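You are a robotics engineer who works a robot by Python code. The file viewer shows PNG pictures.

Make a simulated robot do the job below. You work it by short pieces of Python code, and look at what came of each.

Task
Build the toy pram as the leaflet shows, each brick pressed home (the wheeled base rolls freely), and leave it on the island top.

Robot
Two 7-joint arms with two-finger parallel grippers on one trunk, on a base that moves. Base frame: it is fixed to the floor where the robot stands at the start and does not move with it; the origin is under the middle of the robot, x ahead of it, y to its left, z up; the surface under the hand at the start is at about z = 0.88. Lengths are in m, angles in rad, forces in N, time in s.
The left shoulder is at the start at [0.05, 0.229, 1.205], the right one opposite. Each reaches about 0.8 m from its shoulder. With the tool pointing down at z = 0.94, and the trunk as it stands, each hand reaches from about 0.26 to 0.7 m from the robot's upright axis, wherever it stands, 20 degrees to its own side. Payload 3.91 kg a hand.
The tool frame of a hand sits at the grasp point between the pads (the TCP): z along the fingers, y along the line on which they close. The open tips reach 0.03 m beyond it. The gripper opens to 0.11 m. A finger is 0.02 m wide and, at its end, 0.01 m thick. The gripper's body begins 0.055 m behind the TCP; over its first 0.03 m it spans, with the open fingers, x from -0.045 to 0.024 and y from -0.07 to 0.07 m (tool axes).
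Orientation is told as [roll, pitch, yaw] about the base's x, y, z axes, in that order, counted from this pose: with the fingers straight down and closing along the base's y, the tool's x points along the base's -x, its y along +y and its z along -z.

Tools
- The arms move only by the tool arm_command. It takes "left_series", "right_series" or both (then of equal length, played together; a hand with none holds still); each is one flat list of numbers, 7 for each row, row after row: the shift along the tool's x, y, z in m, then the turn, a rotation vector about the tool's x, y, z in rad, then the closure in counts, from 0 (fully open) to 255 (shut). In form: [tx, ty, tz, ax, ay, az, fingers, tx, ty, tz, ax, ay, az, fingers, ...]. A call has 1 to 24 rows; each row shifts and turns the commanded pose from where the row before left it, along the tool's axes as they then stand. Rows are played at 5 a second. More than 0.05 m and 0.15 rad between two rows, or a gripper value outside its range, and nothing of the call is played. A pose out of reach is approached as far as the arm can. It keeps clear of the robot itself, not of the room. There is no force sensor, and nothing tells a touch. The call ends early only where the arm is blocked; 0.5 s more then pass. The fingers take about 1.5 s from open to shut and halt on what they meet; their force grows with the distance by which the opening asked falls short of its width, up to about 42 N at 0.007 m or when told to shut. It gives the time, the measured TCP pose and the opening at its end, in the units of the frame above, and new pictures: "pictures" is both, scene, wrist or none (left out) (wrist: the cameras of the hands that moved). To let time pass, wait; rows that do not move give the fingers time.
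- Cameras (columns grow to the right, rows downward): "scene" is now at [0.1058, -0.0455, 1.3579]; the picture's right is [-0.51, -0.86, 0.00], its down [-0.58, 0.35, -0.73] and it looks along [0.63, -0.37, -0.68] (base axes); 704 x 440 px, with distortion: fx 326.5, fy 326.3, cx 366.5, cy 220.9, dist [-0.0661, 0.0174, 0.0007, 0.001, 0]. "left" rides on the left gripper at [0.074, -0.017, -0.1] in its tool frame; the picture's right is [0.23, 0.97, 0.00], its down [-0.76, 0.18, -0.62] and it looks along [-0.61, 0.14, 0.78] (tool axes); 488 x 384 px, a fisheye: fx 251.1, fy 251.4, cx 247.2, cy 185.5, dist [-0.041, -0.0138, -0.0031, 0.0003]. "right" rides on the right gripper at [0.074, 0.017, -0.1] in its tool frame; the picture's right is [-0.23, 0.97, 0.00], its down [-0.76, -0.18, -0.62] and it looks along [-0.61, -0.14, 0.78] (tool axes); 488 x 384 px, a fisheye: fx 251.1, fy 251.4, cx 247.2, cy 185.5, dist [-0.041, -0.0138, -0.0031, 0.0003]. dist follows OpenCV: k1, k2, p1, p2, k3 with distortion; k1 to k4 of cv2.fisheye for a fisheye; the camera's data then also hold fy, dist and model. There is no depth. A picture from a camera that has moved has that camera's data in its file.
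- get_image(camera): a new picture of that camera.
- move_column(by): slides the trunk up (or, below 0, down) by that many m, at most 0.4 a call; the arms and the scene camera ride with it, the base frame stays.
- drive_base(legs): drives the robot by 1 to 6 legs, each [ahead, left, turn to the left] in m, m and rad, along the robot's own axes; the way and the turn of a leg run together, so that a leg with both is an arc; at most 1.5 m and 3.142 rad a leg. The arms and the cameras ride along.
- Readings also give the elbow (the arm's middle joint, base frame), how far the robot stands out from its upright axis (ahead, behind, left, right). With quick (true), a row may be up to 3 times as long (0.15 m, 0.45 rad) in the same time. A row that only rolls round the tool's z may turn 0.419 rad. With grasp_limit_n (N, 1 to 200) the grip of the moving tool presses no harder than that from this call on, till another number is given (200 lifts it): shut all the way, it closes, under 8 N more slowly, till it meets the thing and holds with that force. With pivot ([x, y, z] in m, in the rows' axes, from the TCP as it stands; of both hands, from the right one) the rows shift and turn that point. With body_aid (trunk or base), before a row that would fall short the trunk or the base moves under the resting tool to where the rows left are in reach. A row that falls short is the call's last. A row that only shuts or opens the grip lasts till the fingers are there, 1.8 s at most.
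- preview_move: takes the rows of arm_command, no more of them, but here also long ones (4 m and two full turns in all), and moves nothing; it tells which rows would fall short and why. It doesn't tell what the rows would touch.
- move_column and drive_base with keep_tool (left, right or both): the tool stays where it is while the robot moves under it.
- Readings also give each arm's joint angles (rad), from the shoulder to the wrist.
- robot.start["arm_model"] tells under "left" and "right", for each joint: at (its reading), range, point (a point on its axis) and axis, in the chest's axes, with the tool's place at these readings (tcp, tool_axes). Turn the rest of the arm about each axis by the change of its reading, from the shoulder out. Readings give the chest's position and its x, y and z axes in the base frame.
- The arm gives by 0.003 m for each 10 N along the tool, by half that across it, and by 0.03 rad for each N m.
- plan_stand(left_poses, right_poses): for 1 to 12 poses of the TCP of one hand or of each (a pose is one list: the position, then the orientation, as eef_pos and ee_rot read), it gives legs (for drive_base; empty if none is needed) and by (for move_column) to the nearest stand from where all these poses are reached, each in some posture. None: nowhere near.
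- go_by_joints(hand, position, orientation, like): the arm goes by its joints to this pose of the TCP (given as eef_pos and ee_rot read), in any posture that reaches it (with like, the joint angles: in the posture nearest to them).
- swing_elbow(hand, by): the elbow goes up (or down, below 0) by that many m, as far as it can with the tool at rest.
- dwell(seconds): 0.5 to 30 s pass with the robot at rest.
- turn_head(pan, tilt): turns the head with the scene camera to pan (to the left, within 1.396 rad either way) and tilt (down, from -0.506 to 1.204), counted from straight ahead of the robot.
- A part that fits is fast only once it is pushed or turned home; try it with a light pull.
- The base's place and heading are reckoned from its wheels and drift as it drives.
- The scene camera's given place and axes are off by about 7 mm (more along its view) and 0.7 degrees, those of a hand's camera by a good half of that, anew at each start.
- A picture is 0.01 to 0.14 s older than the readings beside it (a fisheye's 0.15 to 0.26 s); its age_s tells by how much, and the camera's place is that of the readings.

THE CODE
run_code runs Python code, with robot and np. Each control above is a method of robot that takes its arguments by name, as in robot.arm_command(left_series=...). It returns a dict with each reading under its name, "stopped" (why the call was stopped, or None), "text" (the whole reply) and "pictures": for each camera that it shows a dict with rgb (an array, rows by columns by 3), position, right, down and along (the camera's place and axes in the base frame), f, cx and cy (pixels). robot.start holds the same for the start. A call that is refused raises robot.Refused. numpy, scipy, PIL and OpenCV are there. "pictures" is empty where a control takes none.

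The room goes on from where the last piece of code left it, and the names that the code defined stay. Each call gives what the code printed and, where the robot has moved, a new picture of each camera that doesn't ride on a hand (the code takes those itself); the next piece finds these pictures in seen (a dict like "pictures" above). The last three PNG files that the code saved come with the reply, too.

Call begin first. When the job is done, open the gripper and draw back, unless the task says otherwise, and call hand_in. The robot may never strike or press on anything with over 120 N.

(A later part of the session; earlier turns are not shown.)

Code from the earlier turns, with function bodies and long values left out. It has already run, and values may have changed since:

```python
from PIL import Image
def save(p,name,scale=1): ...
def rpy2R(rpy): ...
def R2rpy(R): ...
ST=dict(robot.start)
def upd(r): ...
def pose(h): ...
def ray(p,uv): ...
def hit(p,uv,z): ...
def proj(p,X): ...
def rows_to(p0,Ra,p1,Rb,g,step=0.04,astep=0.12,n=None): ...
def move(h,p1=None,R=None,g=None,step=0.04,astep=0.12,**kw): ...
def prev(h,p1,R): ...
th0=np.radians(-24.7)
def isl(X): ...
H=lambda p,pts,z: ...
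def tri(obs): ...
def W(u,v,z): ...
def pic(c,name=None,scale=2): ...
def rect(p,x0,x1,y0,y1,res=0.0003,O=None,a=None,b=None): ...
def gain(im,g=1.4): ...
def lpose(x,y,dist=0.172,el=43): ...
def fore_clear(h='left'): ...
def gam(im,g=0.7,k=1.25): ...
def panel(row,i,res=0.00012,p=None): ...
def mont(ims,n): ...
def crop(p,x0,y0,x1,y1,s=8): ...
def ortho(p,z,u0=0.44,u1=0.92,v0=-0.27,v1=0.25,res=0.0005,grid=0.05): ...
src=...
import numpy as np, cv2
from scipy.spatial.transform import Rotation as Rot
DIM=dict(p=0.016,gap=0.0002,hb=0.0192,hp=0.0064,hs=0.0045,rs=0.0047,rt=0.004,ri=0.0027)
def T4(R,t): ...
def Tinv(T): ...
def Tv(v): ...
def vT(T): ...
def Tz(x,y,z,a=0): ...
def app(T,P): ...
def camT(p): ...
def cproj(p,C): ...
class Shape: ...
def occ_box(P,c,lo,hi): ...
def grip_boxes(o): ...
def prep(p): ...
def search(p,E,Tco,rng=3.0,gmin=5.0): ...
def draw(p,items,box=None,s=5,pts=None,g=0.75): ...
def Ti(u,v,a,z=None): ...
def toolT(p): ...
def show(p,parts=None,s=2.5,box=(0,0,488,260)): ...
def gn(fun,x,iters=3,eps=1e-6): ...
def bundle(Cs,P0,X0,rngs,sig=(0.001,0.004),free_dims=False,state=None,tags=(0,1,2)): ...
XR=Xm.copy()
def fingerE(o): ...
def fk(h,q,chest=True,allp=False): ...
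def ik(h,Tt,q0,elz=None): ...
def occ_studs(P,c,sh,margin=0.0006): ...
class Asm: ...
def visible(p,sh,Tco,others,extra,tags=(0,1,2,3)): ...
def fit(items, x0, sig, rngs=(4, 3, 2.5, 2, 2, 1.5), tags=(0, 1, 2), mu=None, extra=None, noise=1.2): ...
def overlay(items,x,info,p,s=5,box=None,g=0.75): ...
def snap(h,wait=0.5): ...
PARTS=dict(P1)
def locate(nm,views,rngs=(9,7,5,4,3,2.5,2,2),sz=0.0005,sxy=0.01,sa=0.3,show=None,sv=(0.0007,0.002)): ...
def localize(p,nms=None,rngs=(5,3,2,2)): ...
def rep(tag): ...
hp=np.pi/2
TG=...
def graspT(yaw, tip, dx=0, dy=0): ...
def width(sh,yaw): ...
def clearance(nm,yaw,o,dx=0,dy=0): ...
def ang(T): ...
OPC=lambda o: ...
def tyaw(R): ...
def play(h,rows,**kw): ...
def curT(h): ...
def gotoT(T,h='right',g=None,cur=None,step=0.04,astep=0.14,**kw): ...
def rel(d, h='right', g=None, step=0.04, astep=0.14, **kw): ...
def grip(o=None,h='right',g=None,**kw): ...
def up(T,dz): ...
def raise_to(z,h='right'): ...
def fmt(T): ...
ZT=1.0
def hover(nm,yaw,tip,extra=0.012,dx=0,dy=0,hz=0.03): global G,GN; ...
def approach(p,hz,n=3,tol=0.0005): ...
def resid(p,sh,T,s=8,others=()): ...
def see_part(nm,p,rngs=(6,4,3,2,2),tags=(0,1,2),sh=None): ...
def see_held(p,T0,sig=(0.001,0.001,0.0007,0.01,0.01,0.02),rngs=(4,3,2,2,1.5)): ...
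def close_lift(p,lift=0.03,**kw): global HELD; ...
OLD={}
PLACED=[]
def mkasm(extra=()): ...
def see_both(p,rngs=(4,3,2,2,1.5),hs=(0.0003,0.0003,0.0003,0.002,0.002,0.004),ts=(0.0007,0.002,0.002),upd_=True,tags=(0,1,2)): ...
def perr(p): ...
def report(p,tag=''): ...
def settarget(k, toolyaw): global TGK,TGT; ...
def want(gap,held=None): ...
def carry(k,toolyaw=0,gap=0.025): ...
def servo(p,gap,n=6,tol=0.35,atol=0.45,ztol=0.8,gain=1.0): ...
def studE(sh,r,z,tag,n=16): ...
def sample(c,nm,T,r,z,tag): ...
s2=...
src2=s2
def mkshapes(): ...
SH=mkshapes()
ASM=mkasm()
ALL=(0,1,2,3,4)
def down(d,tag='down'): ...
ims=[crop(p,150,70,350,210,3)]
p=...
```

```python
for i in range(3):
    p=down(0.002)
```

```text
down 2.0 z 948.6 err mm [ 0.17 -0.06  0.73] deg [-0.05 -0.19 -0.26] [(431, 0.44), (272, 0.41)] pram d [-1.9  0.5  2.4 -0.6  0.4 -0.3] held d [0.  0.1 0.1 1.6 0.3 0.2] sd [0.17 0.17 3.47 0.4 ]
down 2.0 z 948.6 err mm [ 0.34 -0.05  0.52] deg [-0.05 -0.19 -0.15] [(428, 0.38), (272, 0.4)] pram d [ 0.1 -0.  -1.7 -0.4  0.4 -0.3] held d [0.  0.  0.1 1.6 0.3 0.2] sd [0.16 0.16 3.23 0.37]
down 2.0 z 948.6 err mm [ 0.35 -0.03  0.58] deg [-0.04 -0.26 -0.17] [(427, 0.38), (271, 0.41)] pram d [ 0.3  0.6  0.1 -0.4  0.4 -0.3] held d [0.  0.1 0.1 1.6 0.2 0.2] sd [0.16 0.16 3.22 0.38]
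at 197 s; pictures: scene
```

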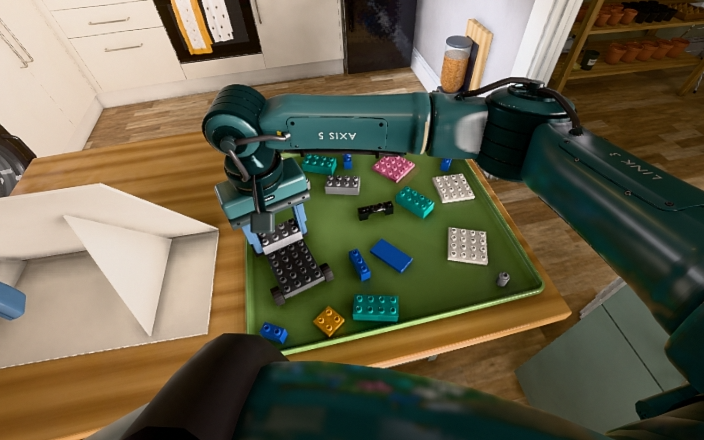

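```python
p=down(-0.0155,'unload'); p=down(-0.0035,'pull'); p=down(0.003,'back')
grip(0.0755); p=snap('right'); see_both(p,(3,2,2,1.5),hs=(0.001,0.001,0.001,0.005,0.005,0.01)); report(p,'open')
rel([0,0,-0.03],step=0.015)
```

```text
unload -15.5 z 950.9 err mm [-0.68 -1.64  3.2 ] deg [-0.22 -0.08  0.51] [(148, 0.76), (271, 0.44)] pram d [ -0.6  -0.3 -13.1  -0.7   0.1   0.1] held d [0.  0.1 0.1 1.5 0.3 0.2] sd [0.26 0.42 6.81 0.84]
pull -3.5 z 950.8 err mm [0.24 0.31 3.  ] deg [-0.02  0.23  0.83] [(300, 0.77), (270, 0.42)] pram d [ 0.  -1.2 -5.  -0.6  0.2  0.4] held d [0.  0.1 0.1 1.6 0.3 0.2] sd [0.21 0.2  5.3  0.57]
back 3.0 z 948.8 err mm [0.3  0.   0.42] deg [-0.11  0.23 -0.06] [(429, 0.33), (271, 0.43)] pram d [-0.7  0.  16.4 -0.1  0.3 -0.4] held d [0.  0.1 0.1 1.6 0.3 0.3] sd [0.16 0.16 3.24 0.38]
open err mm [0.08 0.18 1.55] deg [-0.11  0.26 -0.09] [(430, 0.45), (314, 0.4)] pram d [ 0.9  0.7 -0.8  0.9 -0.  -0.6] held d [ 0.1  0.2  1.3  4.1 -0.1  0.1] sd [0.15 0.14 3.32 0.35]
at 203 s; pictures: scene
```

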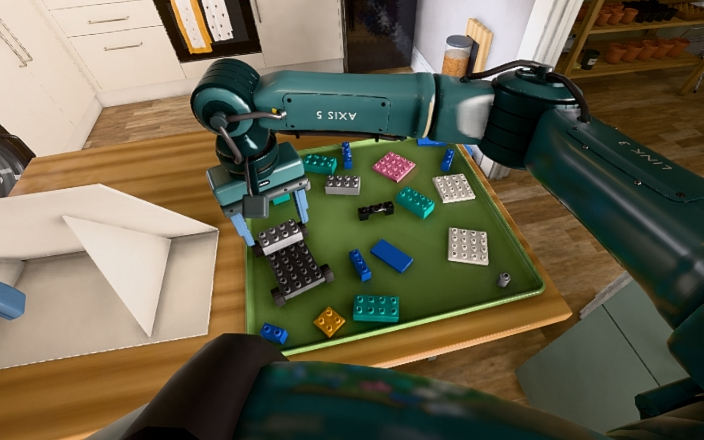

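```python
def lookT(P,az,el,d,off=20):
    # camera at azimuth az (deg, in pram axes: 0=far end, 90=left, 180=near end, 270=right), elevation el, distance d from P (pram frame)
    Tb=PARTS['base'][1]; az=np.radians(az); el=np.radians(el); t=np.pi/2-el-np.radians(off)
    hdir=Tb[:3,:3]@[np.cos(az),np.sin(az),0]; Z=np.array([0,0,1.])
    cam=app(Tb,np.array(P,float))+d*(np.cos(el)*hdir+np.sin(el)*Z)
    zt=-np.sin(t)*hdir-np.cos(t)*Z; xt=np.cos(t)*hdir-np.sin(t)*Z; R=np.stack([xt,np.cross(zt,xt),zt],1)
    return T4(R,cam-R@(XR[:3,3]*[1,0,1]))
def handpts(o=0.11):
    B=[([-.011,-o/2-.017,-.055],[.011,-o/2,.03]),([-.011,o/2,-.055],[.011,o/2+.017,.03]),([-.045,-.075,-.12],[.026,.075,-.055]),([.055,-.01,-.14],[.105,.045,-.085])]
    return np.vstack([np.stack(np.meshgrid(*[np.linspace(a,b,6) for a,b in zip(lo,hi)]),-1).reshape(-1,3) for lo,hi in B])
def clear(T,o=0.11,asm=None):
    P=app(T,handpts(o)); Q=app(Tinv(PARTS['base'][1]),P); d=9
    for lo,hi in (asm or ASM).boxes: d=min(d,np.linalg.norm(np.maximum(np.maximum(lo-Q,Q-hi-[0,0,.004]),0),axis=1).min())
    I=isl(P); return round(d*1000),round((P[:,2].min()-0.907)*1000),round((0.28-I[:,1].max())*1000)
def tyaw(R):
    a=np.arctan2(R[1,1],R[0,1])-hp-th0
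    return (a-np.radians(-280))%(2*np.pi)+np.radians(-280)
def flatT(T,z):
    return T4(rpy2R([0,0,tyaw(T[:3,:3])+th0]),[T[0,3],T[1,3],z])
def look(P,az,el,d,off=20,o=0.11):
    T=lookT(P,az,el,d,off); c=clear(T,o)
    if min(c)<10: print('too close',c); return
    z=max(ZT,T[2,3]+0.03); raise_to(z); cur=curT('right'); z=max(z,cur[2,3])
    if abs(tyaw(cur[:3,:3])-tyaw(T[:3,:3]))>0.8:
        if cur[2,2]>-0.95: gotoT(flatT(cur,z))
        r=gotoT(flatT(T,z),g=OPC(o))
        if r.get('bad'): return
    r=gotoT(up(T,z-T[2,3]),g=OPC(o))
    if r.get('bad'): return
    r=gotoT(T); p=snap('right'); print('look',az,el,c,r['right_joint angles'],'elbow z',r['right_elbow'][2]); return p
def unlook():
    cur=curT('right'); z=max(ZT,cur[2,3]+0.03); raise_to(z); gotoT(flatT(curT('right'),z))
def check(views,k,s=5,rngs=(5,4,3,2,2,1.5),fixed=False):
    # pose of part k relative to its target, from several views
    keep=list(PLACED); 
    if k in PLACED: PLACED.remove(k)
    A=mkasm(); PLACED[:]=keep; sh=SH[TG[k][0]]; Tt=TG[k][1]; T0=PARTS['base'][1]; its=[]
    for i,p in enumerate(views):
        f=lambda x,p=p,i=i:Tinv(p['X'])@Tinv(p['tool']@Tv(x[9+6*i:15+6*i]))@T0@Tz(x[6],x[7],0,x[8])
        its+=[(p,A,f),(p,sh,lambda x,f=f:f(x)@Tz(*Tt[:3,3])@Tv(x[:6])@T4(Tt[:3,:3],[0,0,0]))]
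    sg=[0.001,0.001,0.002,0.02,0.02,0.02 if sh.kind!='round' else 1e-5]+[0.005,0.005,0.05]+([0.001]*3+[0.003]*3)*len(views)
    x,info=fit(its,np.zeros(len(sg)),sg,rngs); PARTS['base'][1]=T0@Tz(x[6],x[7],0,x[8])
    print(k,'off mm',(x[:3]*1000).round(2),'deg',np.degrees(x[3:6]).round(2),'sd',(info['sd'][:3]*1000).round(2),np.degrees(info['sd'][3:6]).round(2),info['q'],'pram',(x[6:9]*1000).round(1))
    return x,[overlay(its,x,info,p,s) for p in views]
V=[look([0.02,0,0.015],180,50,0.17,30)]
V.append(look([0.032,-0.03,0.012],270,22,0.16,18))
V=[v for v in V if v]
x,ims=check(V,'greyA',4); Image.fromarray(mont(ims,2)).save('a.png'); save(V[-1],'b.png',3)
```

```text
look 180 50 (27, 25, 46) [1.353, 0.229, -1.522, 1.766, -1.946, 1.552, -1.906] elbow z 1.1446
look 270 22 (25, 35, 121) [1.019, 0.529, -1.138, 1.525, -1.29, 1.203, 2.037] elbow z 1.0708
greyA off mm [-0.37 -0.36 -0.12] deg [ 0.07  1.08 -0.29] sd [0.24 0.23 0.22] [0.32 0.41 0.33] [(505, 0.43), (290, 0.27), (249, 0.44), (175, 0.33)] pram [0.1 2.1 6.5]
at 218 s; pictures: scene, a.png, b.png
```

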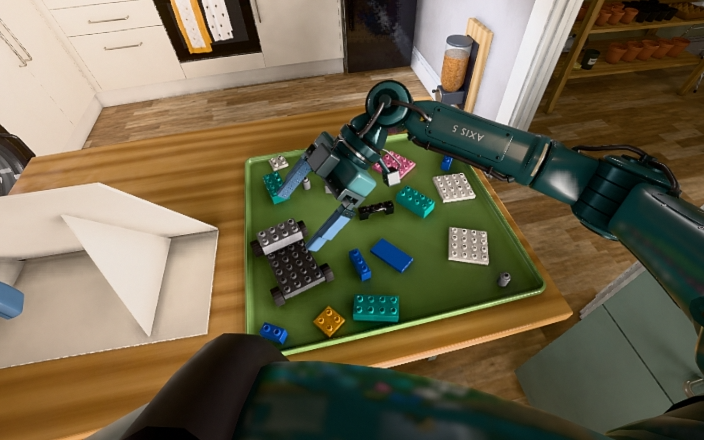

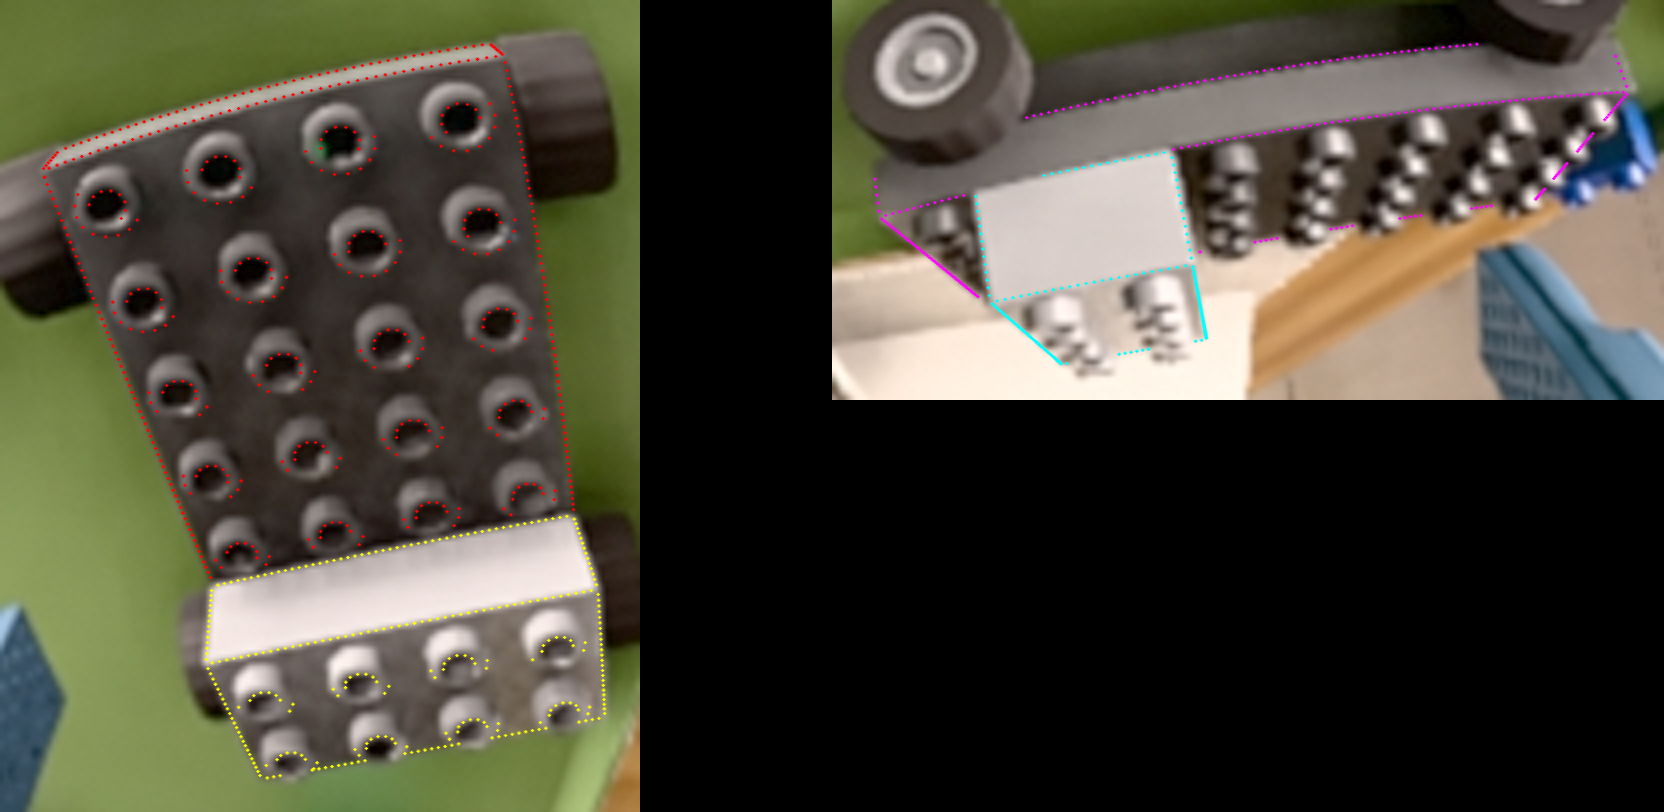

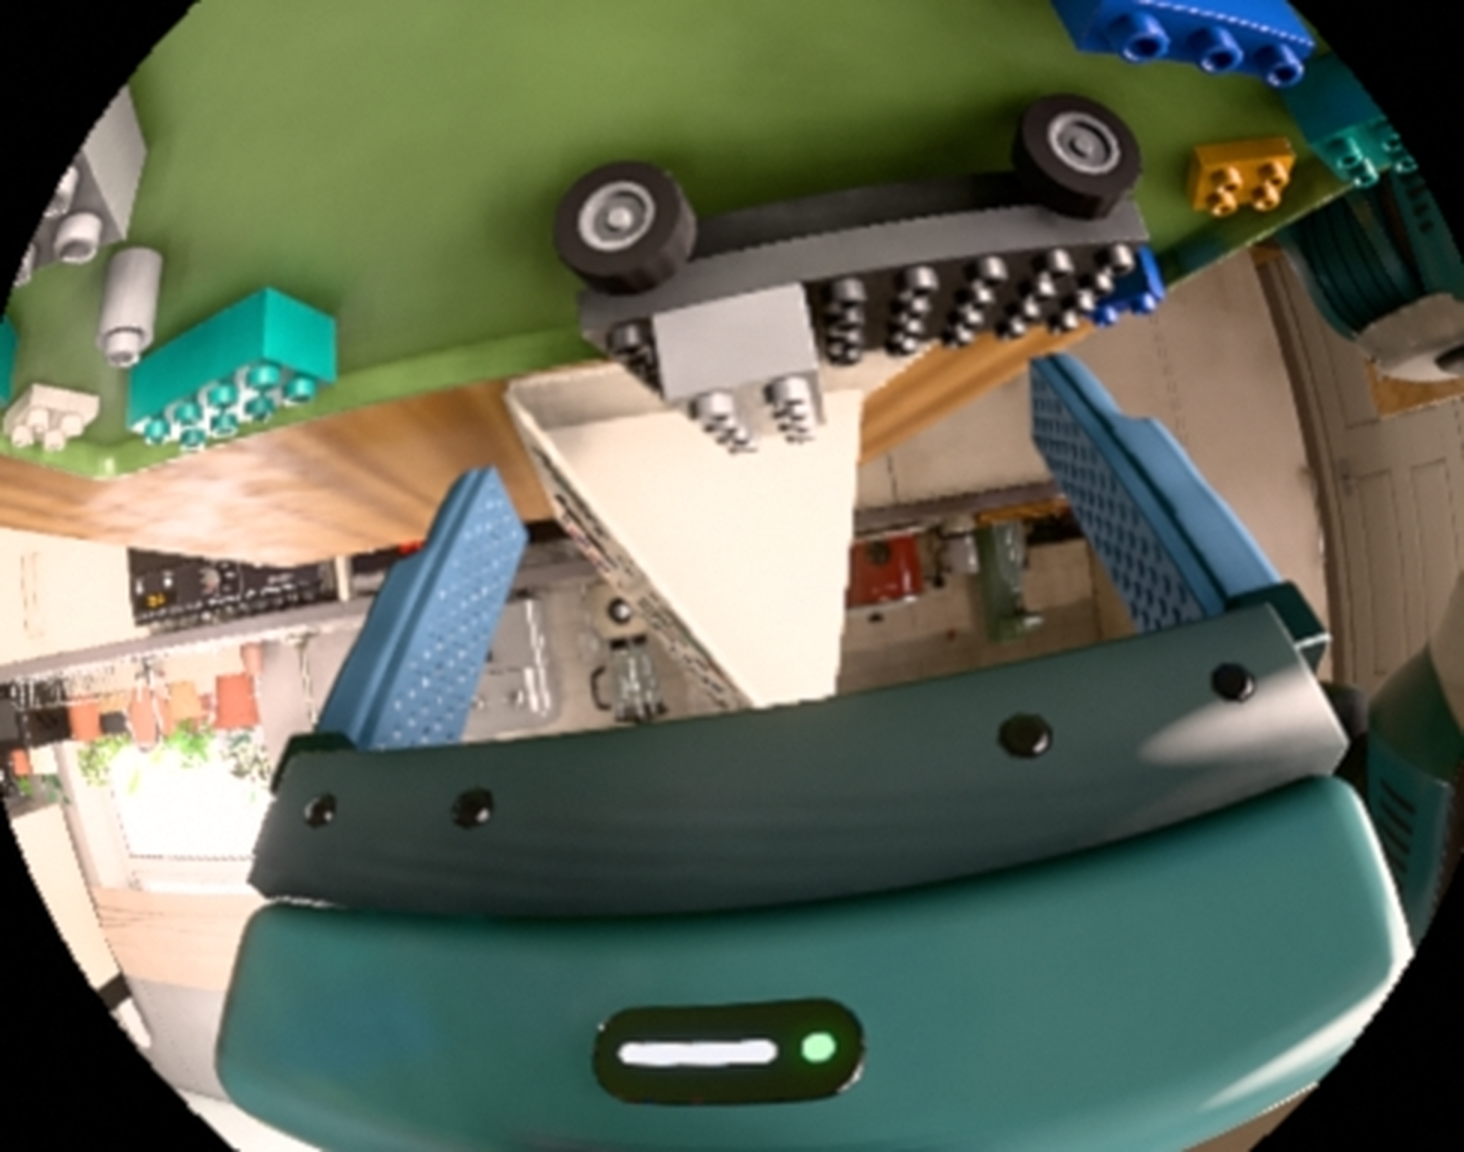

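```python
PLACED.append('greyA'); ASM=mkasm(); unlook()
def score(info): return sum(float((o[5]*np.exp(-(o[4]/0.6)**2)).sum()) for o in info['obs'] if o)
def servo(p,gap,n=7,tol=0.4,atol=0.45,ztol=0.9):
    for i in range(n):
        d=vT(Tinv(p['toolf'])@want(gap,p['held']))
        if i>0: d[:3]*=0.55; d[3:]*=0.7
        rel(d,step=0.008); p=snap('right'); see_both(p,(3,2,2,1.5)); report(p,'servo'); e=perr(p)
        if np.abs(e[:2]).max()<tol and np.abs(e[3:]).max()<atol and abs(e[2]-gap*1000)<ztol: break
    global CMDZ; CMDZ=e[2]
    return p
def down(pp,d,tag='down',lat=(0,0)):
    global CMDZ
    r=rel([lat[0],lat[1],d],step=0.002); CMDZ-=d*1000; p=snap('right'); B=PARTS['base'][1].copy(); best=None; rd=p['tool'].copy()
    cands=[rd]+[pp['toolf']@Tz(0,0,z) for z in ([0,min(d,0.003)] if d>0 else [0])]
    for T in cands:
        PARTS['base'][1]=B.copy(); q=dict(p); q['tool']=T
        see_both(q,(3,2,2,1.5),hs=(0.0005,0.0003,0.0007,0.004,0.006,0.005),ts=(0.002,0.004,0.004)); s=score(q['info'])
        if best is None or s>best[0]*1.02: best=(s,q,PARTS['base'][1].copy())
    _,p,PARTS['base'][1]=best; e=perr(p); p['rd']=rd; HELD['T']=p['held']
    print('%s cmd %.1f F~%.0f z %.1f'%(tag,CMDZ,max(0,e[2]-CMDZ)/0.3,rd[2,3]*1000),'err',e[:3].round(2),e[3:].round(2),p['info']['q'],'held',(HELD['T'][:3,3]*1000).round(1),'tilt %.1f'%np.degrees(vT(HELD['T']@HELD['G'])[4]))
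    p['bad']=r.get('bad'); return p
def press(p,F,step=0.003,home=1.0):
    global PIMS
    PIMS=[p]; p=down(p,(CMDZ-2.5)/1000); PIMS.append(p)
    while CMDZ>-F*0.3+0.2:
        e=perr(p)
        if np.abs(e[:2]).max()>1.0 or np.abs(e[3:]).max()>2.0 or p['bad']: print('ABORT: off line'); return p
        p=down(p,min(step,(CMDZ+F*0.3)/1000)); PIMS.append(p)
    return p
def release(p,extra=0.010,lift=0.03,keep=1.0):
    global CMDZ
    e=perr(p)[2]; d=(e-CMDZ)-keep
    if d>4: rel([0,0,-(d-2.5)/1000],step=0.003); upd(robot.dwell(seconds=0.7)); d=2.5
    if d>0: rel([0,0,-d/1000],step=0.002)
    grip(ST['right_opening']+extra); rel([0,0,-lift],step=0.015)
def pick(nm,yaw,tip,**kw):
    p=hover(nm,yaw,tip,**kw); p=approach(p,0.020,n=2,tol=0.0008); return p
def close_lift(p,lift=0.03,**kw):
    global HELD
    Tb=Tinv(p['toolf'])@PARTS[GN][1]
    o=grip(g=255,**kw); print('opening',o)
    Tc=Tb.copy(); Tc[1,3]=Tinv(G)[1,3]
    a=np.arctan2(Tc[1,0],Tc[0,0]); Tc[:3,:3]=Rot.from_rotvec([0,0,np.round(a/hp)*hp-a]).as_matrix()@Tc[:3,:3]
    HELD={'s':PARTS[GN][0],'nm':GN,'G':G}
    rel([0,0,-lift],step=0.015); p=snap('right'); T,x,info=see_held(p,Tc,sig=(0.001,0.001,0.0005,0.004,0.004,0.01))
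    HELD['T']=T; print('held: shift',(x*1000).round(2),info['q'],'\n vs nominal',fmt(T@G),'open',ST['right_opening'])
    OLD[GN]=PARTS.pop(GN)
    return p
p=pick('grey2',-hp,0.005); Image.fromarray(p['ov'](3,(0,0,488,260))).save('a.png')
```

```text
part shift [-0.0695  0.0079  0.5152  0.2016 -0.0411 -0.6558] [(332, 0.34)] open 0.0758 to grasp mm [ 0.99  0.14 30.86]  deg [-0.2   0.16 -0.39] q [1.443, 0.281, -1.581, 1.127, -1.667, 1.478, -1.979]
 left mm [-0.73  0.5   0.17]  deg [-0.2   0.2   0.08] [(323, 0.39)]
at 231 s; pictures: scene, a.png
```

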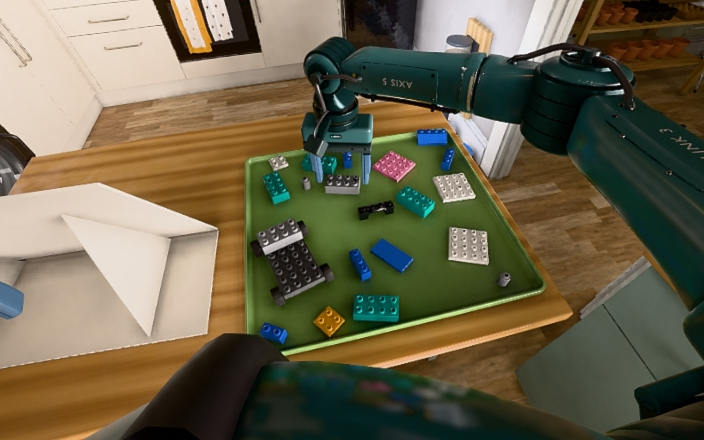

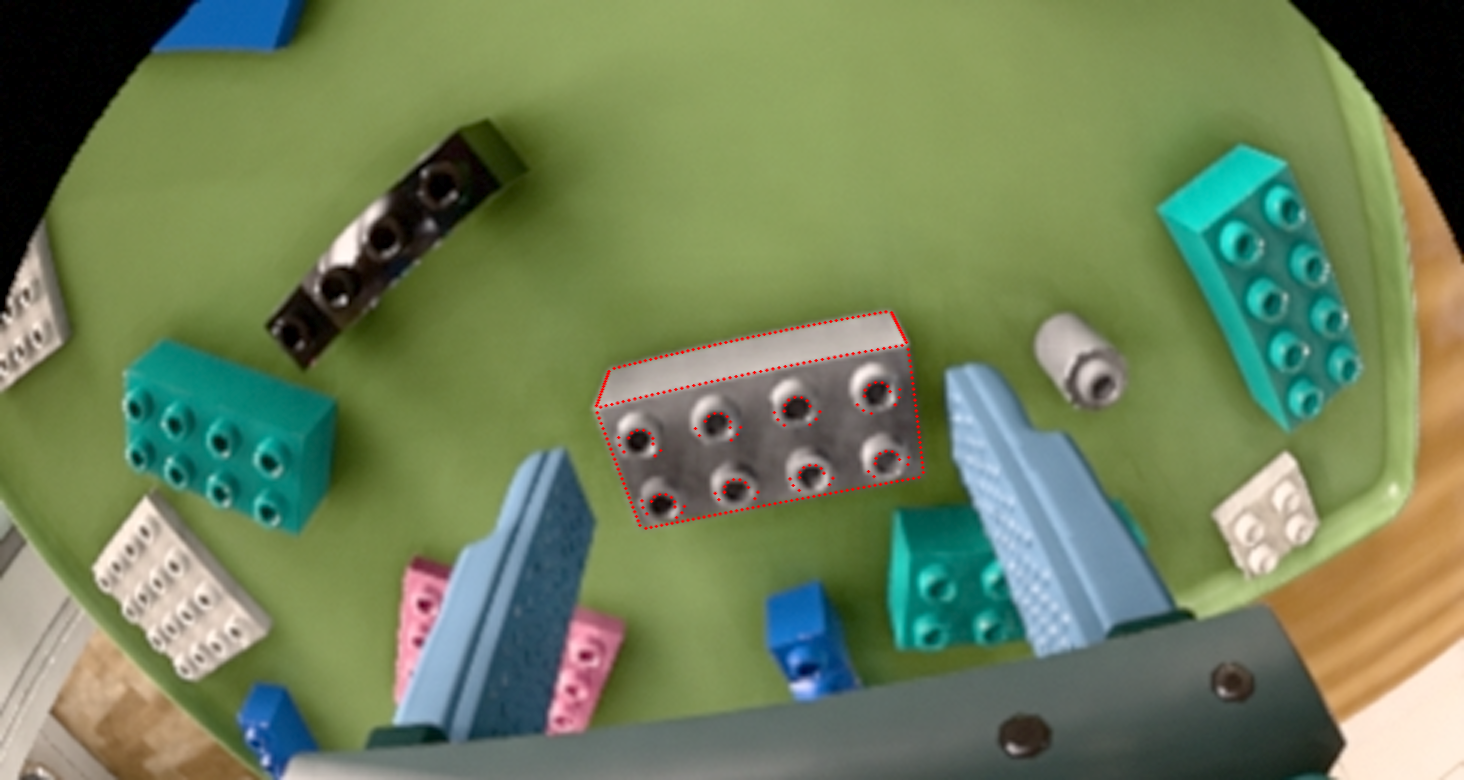

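```python
p=approach(p,0.0,n=1); p=close_lift(p)
p=carry('greyB',np.pi); p=servo(p,0.0065)
Image.fromarray(p['ov'](4,(110,0,430,250))).save('a.png')
```

```text
left mm [-1.25  0.64  0.07]  deg [0.32 0.12 0.12] [(317, 0.36)]
opening 0.0624
held: shift [-0.04  0.43 -0.09  1.75 -0.42 -1.11] [(266, 0.24)] 
 vs nominal mm [-0.88  0.14  0.16]  deg [0.3  0.22 0.06] open 0.0624
yaw off wish 0.1
carry err mm [-0.1   3.56 23.98] deg [0.21 0.08 0.18] [(540, 0.55), (269, 0.27)] pram d [-0.3 -2.2 -4.6  1.2 -0.2 -0.4] held d [ 0.2  0.1  0.2 -0.3  0.2  0.7] sd [0.13 0.14 2.92 0.33]
[1.417, 0.215, -1.557, 1.758, -1.717, 1.583, 1.25]
servo err mm [-0.2  -0.63  5.64] deg [-0.55 -0.1   0.28] [(434, 0.41), (267, 0.25)] pram d [ 0.2  0.2 -1.6  0.9  0.  -0.7] held d [ 0.2 -0.   0.1 -0.5  0.1 -0.2] sd [0.09 0.14 2.93 0.3 ]
servo err mm [ 0.11 -0.64  7.43] deg [0.15 0.02 0.25] [(447, 0.4), (269, 0.24)] pram d [ 0.6 -0.5  0.4  0.2  0.  -0.2] held d [ 0.2 -0.   0.1 -0.4  0.1 -0.5] sd [0.11 0.13 2.94 0.31]
servo err mm [-0.06  0.33  7.93] deg [ 0.11 -0.02  0.11] [(411, 0.42), (270, 0.23)] pram d [-0.5 -0.6  1.7 -0.7  0.1  0.2] held d [ 0.2 -0.   0.1 -0.4  0.1 -0.3] sd [0.09 0.12 2.77 0.28]
servo err mm [0.39 0.58 5.52] deg [ 0.11  0.03 -0.2 ] [(434, 0.37), (270, 0.26)] pram d [ 0.6  0.7 -1.   0.8  0.  -0.5] held d [ 0.2 -0.   0.1 -0.5  0.1 -0.4] sd [0.1  0.14 2.96 0.31]
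servo err mm [-0.22 -0.26  5.47] deg [ 0.16  0.09 -0.16] [(421, 0.39), (268, 0.29)] pram d [ 0.3  0.5 -2.4  1.1 -0.  -0.7] held d [ 0.2 -0.   0.1 -0.4  0.1 -0.2] sd [0.1  0.14 2.98 0.3 ]
servo err mm [-0.59 -0.66  8.26] deg [-0.18 -0.01  0.38] [(432, 0.64), (270, 0.25)] pram d [-0.8  0.8 -3.8  0.2 -0.3 -0.3] held d [ 0.2 -0.   0.1 -0.4  0.1 -0.5] sd [0.1  0.14 3.25 0.37]
servo err mm [0.5  0.14 6.96] deg [-0.17 -0.08  0.01] [(425, 0.46), (268, 0.26)] pram d [-0.1 -1.   6.1  1.   0.1 -0.5] held d [ 0.2 -0.   0.1 -0.4  0.1 -0.4] sd [0.11 0.13 3.16 0.31]
at 249 s; pictures: scene, a.png
```

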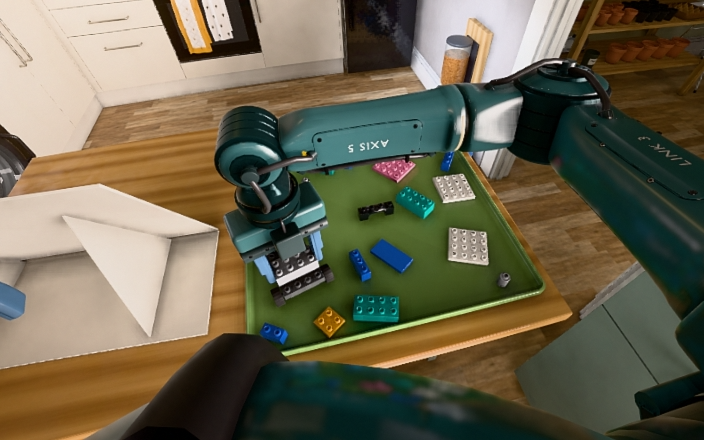

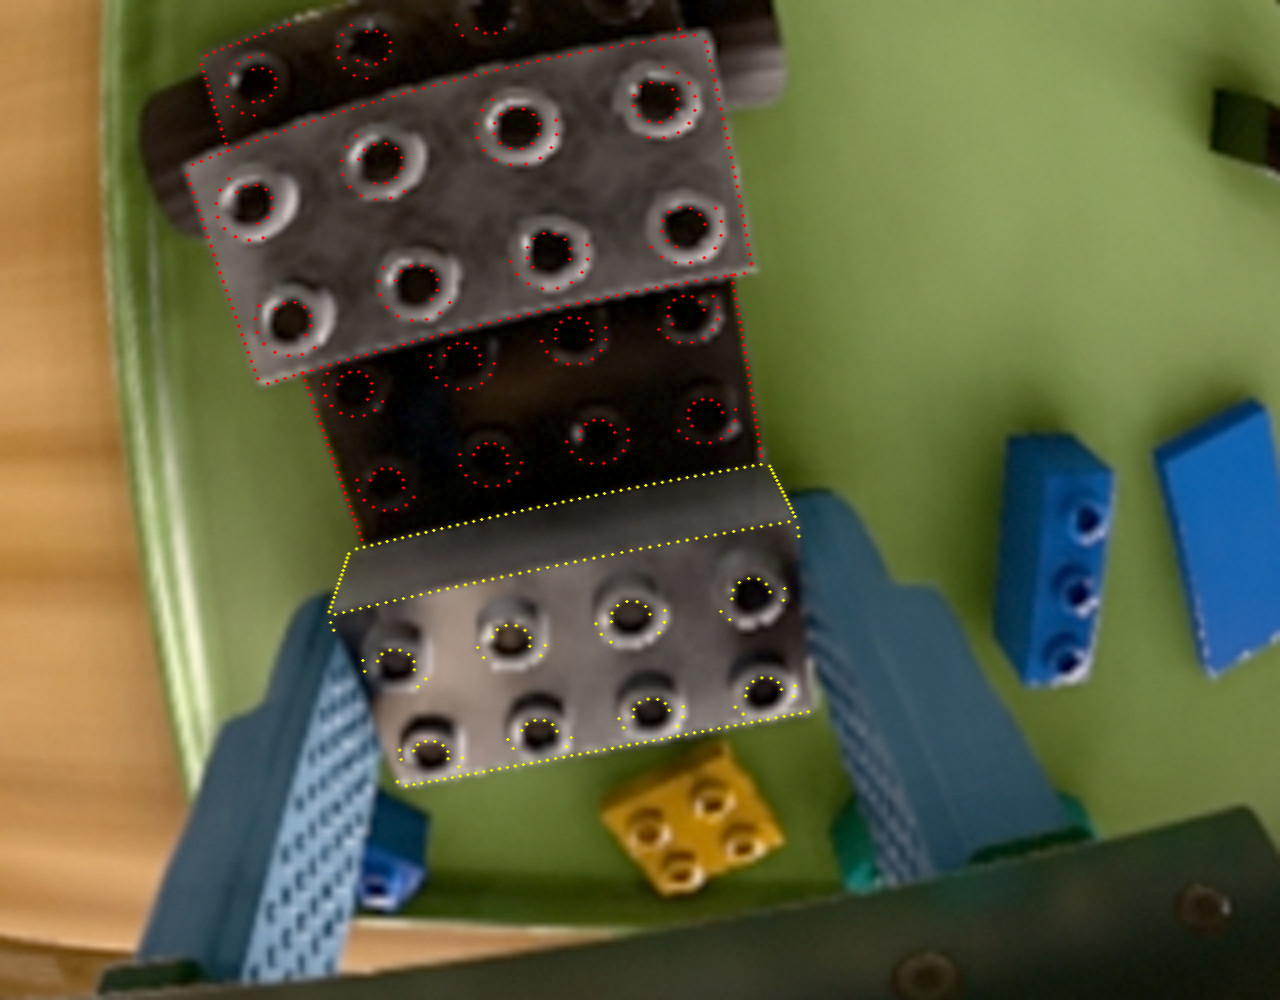

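```python
p=press(p,50)
Image.fromarray(p['ov'](4,(110,0,430,250))).save('a.png')
```

```text
down cmd 2.5 F~2 z 953.2 err [0.31 0.22 3.22] [-0.21 -0.08 -0.03] [(408, 0.35), (259, 0.3)] held [-0.7  0.2 34.9] tilt 0.1
down cmd -0.5 F~12 z 953.9 err [0.3  0.13 3.19] [-0.17  0.04 -0.02] [(421, 0.34), (264, 0.25)] held [-0.6  0.3 34.7] tilt 0.0
down cmd -3.5 F~22 z 953.6 err [0.32 0.13 3.09] [-0.15  0.14 -0.02] [(419, 0.35), (260, 0.27)] held [-0.6  0.3 34.6] tilt -0.1
down cmd -6.5 F~25 z 950.7 err [0.35 0.09 0.92] [-0.13  0.26 -0.02] [(417, 0.34), (231, 0.29)] held [-0.6  0.3 34.5] tilt -0.2
down cmd -9.5 F~35 z 950.3 err [0.36 0.01 0.87] [-0.1   0.38  0.01] [(419, 0.36), (231, 0.28)] held [-0.5  0.4 34.3] tilt -0.3
down cmd -12.5 F~45 z 950.3 err [ 0.37 -0.02  0.95] [-0.06  0.47  0.03] [(436, 0.36), (244, 0.26)] held [-0.5  0.4 34.2] tilt -0.4
down cmd -15.0 F~53 z 950.3 err [ 0.39 -0.04  1.  ] [-0.03  0.55  0.04] [(423, 0.36), (236, 0.25)] held [-0.5  0.4 34.2] tilt -0.4
at 258 s; pictures: scene, a.png
```

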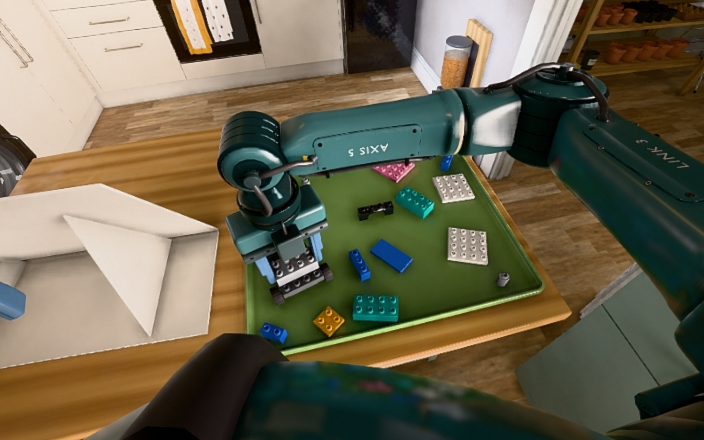

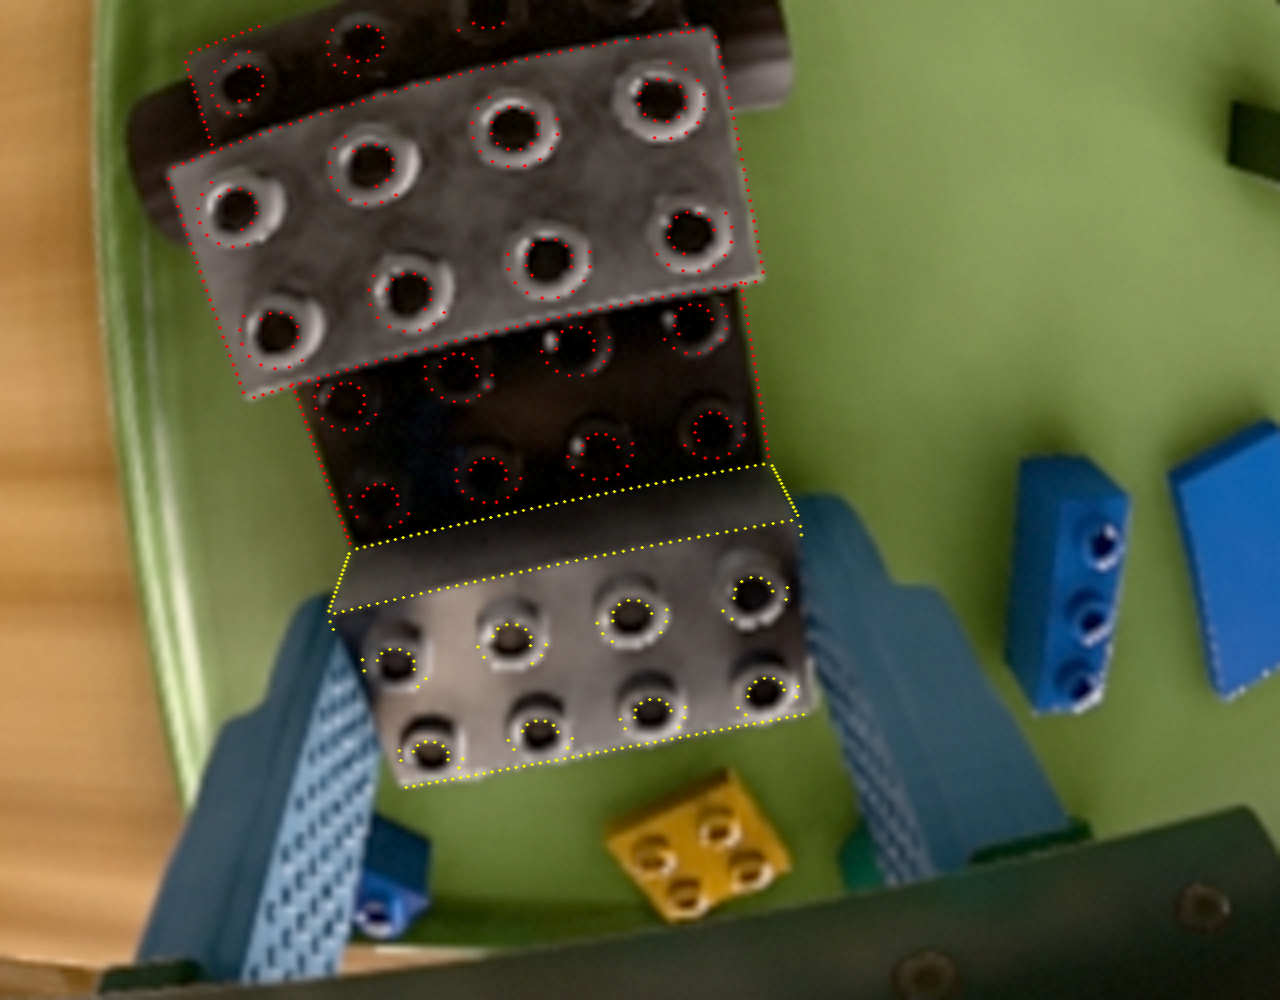

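```python
release(p)
def upright(p,s=3,box=(60,0,430,220),g=0.8):
    im=crop(p,*box,s)[::-1,::-1]; return ((im/255.)**g*255).astype(np.uint8)
def side(p,x0=-0.08,x1=0.08,z0=-0.025,z1=0.11,y=-0.032,res=0.00012,g=0.8):
    T=p.get('Tp',PARTS['base'][1]); q=dict(p); Tc=p.get('Tfit',p['T']); q['position']=Tc[:3,3]; q['right'],q['down'],q['along']=Tc[:3,:3].T
    sg=1 if y<0 else -1
    im=rect(q,0,x1-x0,0,z1-z0,res,O=app(T,np.array([x0 if sg>0 else x1,y,z1])),a=T[:3,0]*sg,b=-T[:3,2]); return ((im/255.)**g*255).astype(np.uint8)
V=[look([0.0,-0.03,0.015],270,20,0.16,18)]
x,ims=check(V,'greyB',4); Image.fromarray(mont(ims,2)).save('a.png'); Image.fromarray(side(V[0],z1=0.05)).save('b.png')
```

```text
look 270 20 (12, 34, 131) [0.955, 0.613, -1.122, 1.66, -1.288, 1.161, 2.068] elbow z 1.066
greyB off mm [-0.22 -0.17 -1.27] deg [-1.65 -0.27 -0.93] sd [0.36 0.93 0.43] [0.64 0.72 0.61] [(418, 0.46), (114, 0.44)] pram [-0.1  2.5 -4.8]
at 268 s; pictures: scene, a.png, b.png
```

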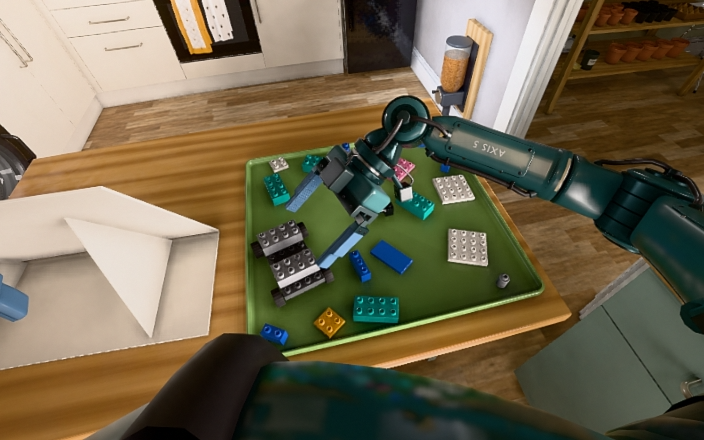

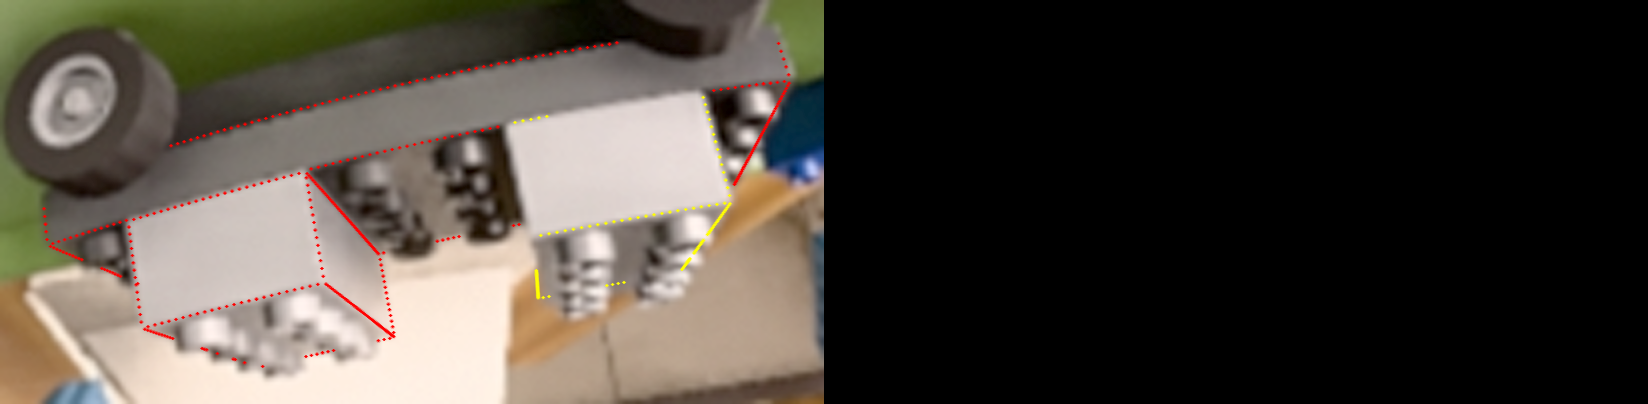

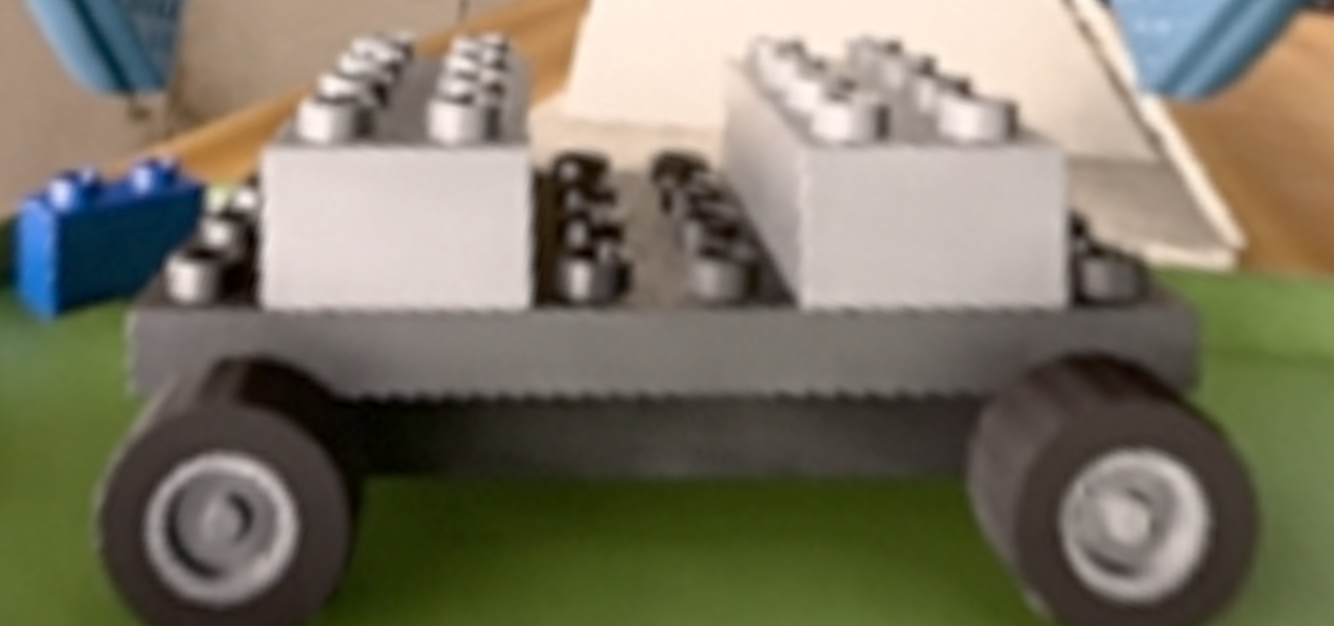

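```python
PLACED.append('greyB'); ASM=mkasm(); unlook()
p=pick('white1',0,0.001); p=approach(p,0.0,n=2,tol=0.0007); Image.fromarray(p['ov'](3,(0,0,488,260))).save('a.png')
```

```text
part shift [-1.0078  0.1031 -2.226   0.3217  0.0059 -0.0087] [(473, 0.21)] open 0.0756 to grasp mm [ 0.67 -2.08 28.66]  deg [-0.15 -0.14 -0.18] q [1.318, 1.112, -1.552, 2.094, -1.772, 1.45, -1.74]
 left mm [-0.47  0.63  0.31]  deg [-0.19 -0.09 -0.24] [(462, 0.21)]
 left mm [ 0.61 -0.3   0.44]  deg [ 0.28 -0.05  0.28] [(445, 0.2)]
at 282 s; pictures: scene, a.png
```

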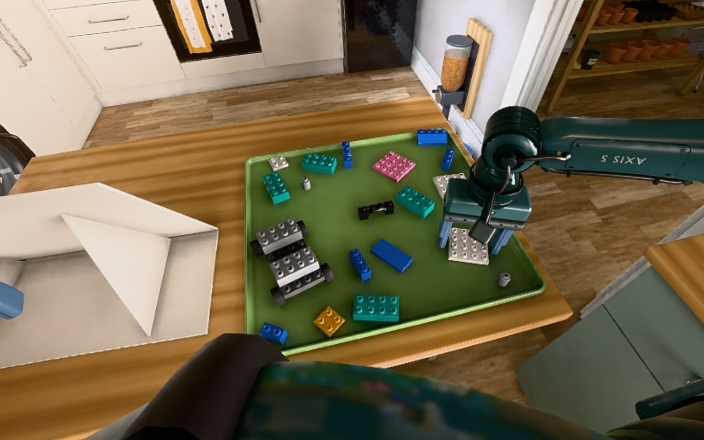

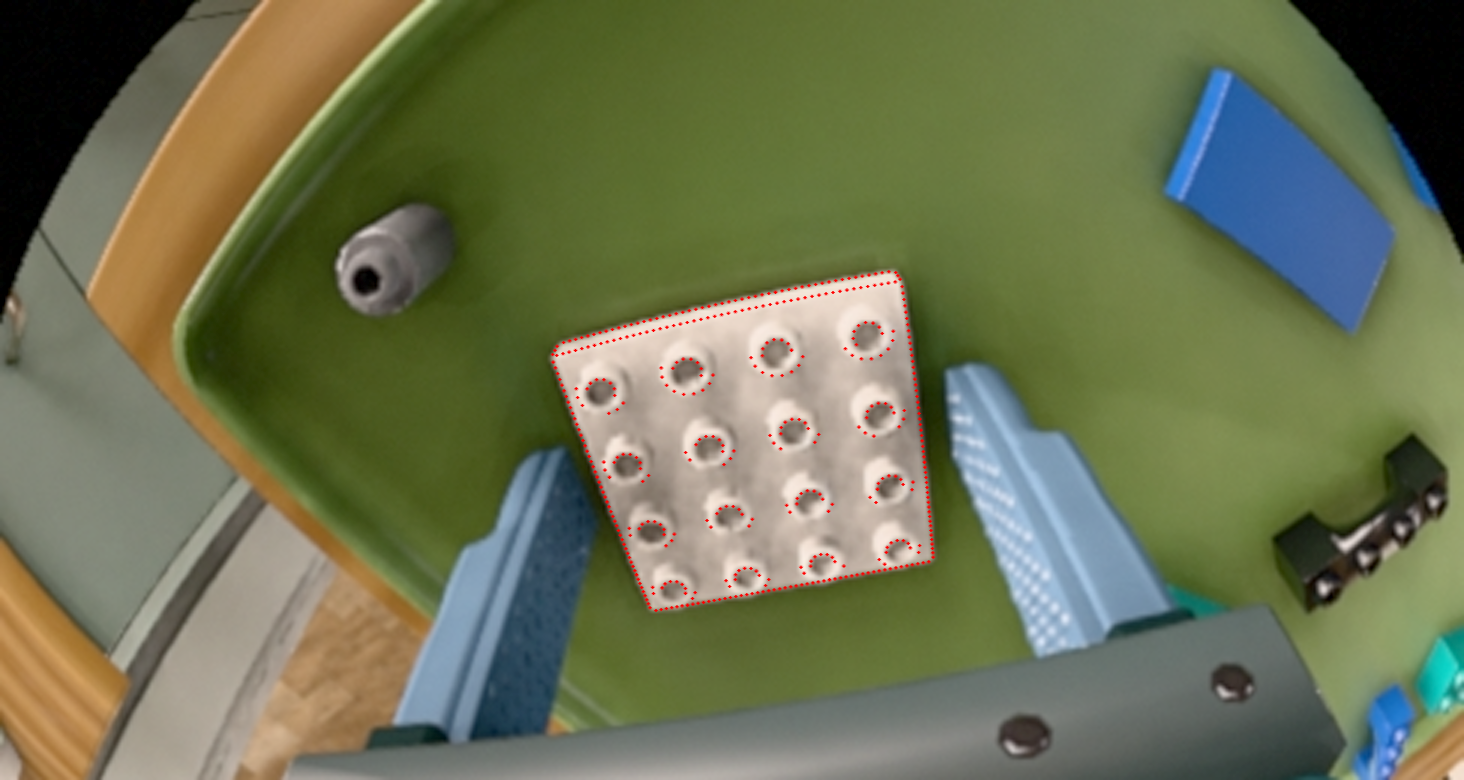

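```python
def servo(p,gap,n=5,tol=0.5,atol=0.5,ztol=1.3):
    for i in range(n):
        d=vT(Tinv(p['toolf'])@want(gap,p['held']))
        if i>0: d[:3]*=0.5; d[3:]*=0.6
        rel(d,step=0.008); p=snap('right'); see_both(p,(4,3,2,2,1.5)); report(p,'servo'); e=perr(p)
        if np.abs(e[:2]).max()<tol and np.abs(e[3:]).max()<atol and abs(e[2]-gap*1000)<ztol: break
    global CMDZ; CMDZ=e[2]
    return p
p=close_lift(p)
p=carry('whiteA',0); p=servo(p,0.007)
Image.fromarray(p['ov'](4,(110,0,430,250))).save('a.png')
```

```text
opening 0.0623
held: shift [-0.05 -0.01  0.05  0.59  0.03 -5.38] [(412, 0.23)] 
 vs nominal mm [0.67 0.13 0.39]  deg [ 0.25 -0.05  0.31] open 0.0623
yaw off wish 0.3
carry err mm [-0.17  0.9  22.74] deg [-0.01 -0.15 -0.17] [(356, 0.68), (407, 0.65)] pram d [-0.3 -1.7 -1.3  0.7  0.  -0.3] held d [-0.5  0.1 -1.   0.2  0.9  0.6] sd [0.15 0.32 4.47 0.51]
[1.47, 0.131, -1.552, 1.484, -1.672, 1.564, -2.072]
servo err mm [-0.18  1.85  6.62] deg [ 0.21  0.31 -0.52] [(431, 0.33), (395, 0.79)] pram d [-0.4 -1.2  7.5  0.3  0.2 -0.2] held d [-0.5  0.1 -0.6  0.1  0.3  0.6] sd [0.11 0.17 3.43 0.35]
servo err mm [0.24 1.22 6.58] deg [ 0.05 -0.09 -0.21] [(428, 0.32), (387, 0.77)] pram d [ 1.3  0.2 -0.3  0.9  0.2 -0.5] held d [-0.5  0.  -0.6  0.1  0.3  0.4] sd [0.11 0.17 3.45 0.34]
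servo err mm [-0.09  0.59  6.49] deg [ 0.04 -0.1  -0.25] [(417, 0.3), (386, 0.8)] pram d [-0.   0.2  0.6  0.9  0.2 -0.5] held d [-0.5  0.  -0.6  0.1  0.4  0.2] sd [0.11 0.16 3.33 0.33]
servo err mm [0.14 0.38 6.73] deg [0.14 0.   0.3 ] [(433, 0.33), (392, 0.8)] pram d [ 0.  -0.4 -1.8  1.4  0.2 -0.9] held d [-0.5  0.  -0.6  0.1  0.3  0.5] sd [0.11 0.16 3.45 0.34]
at 293 s; pictures: scene, a.png
```

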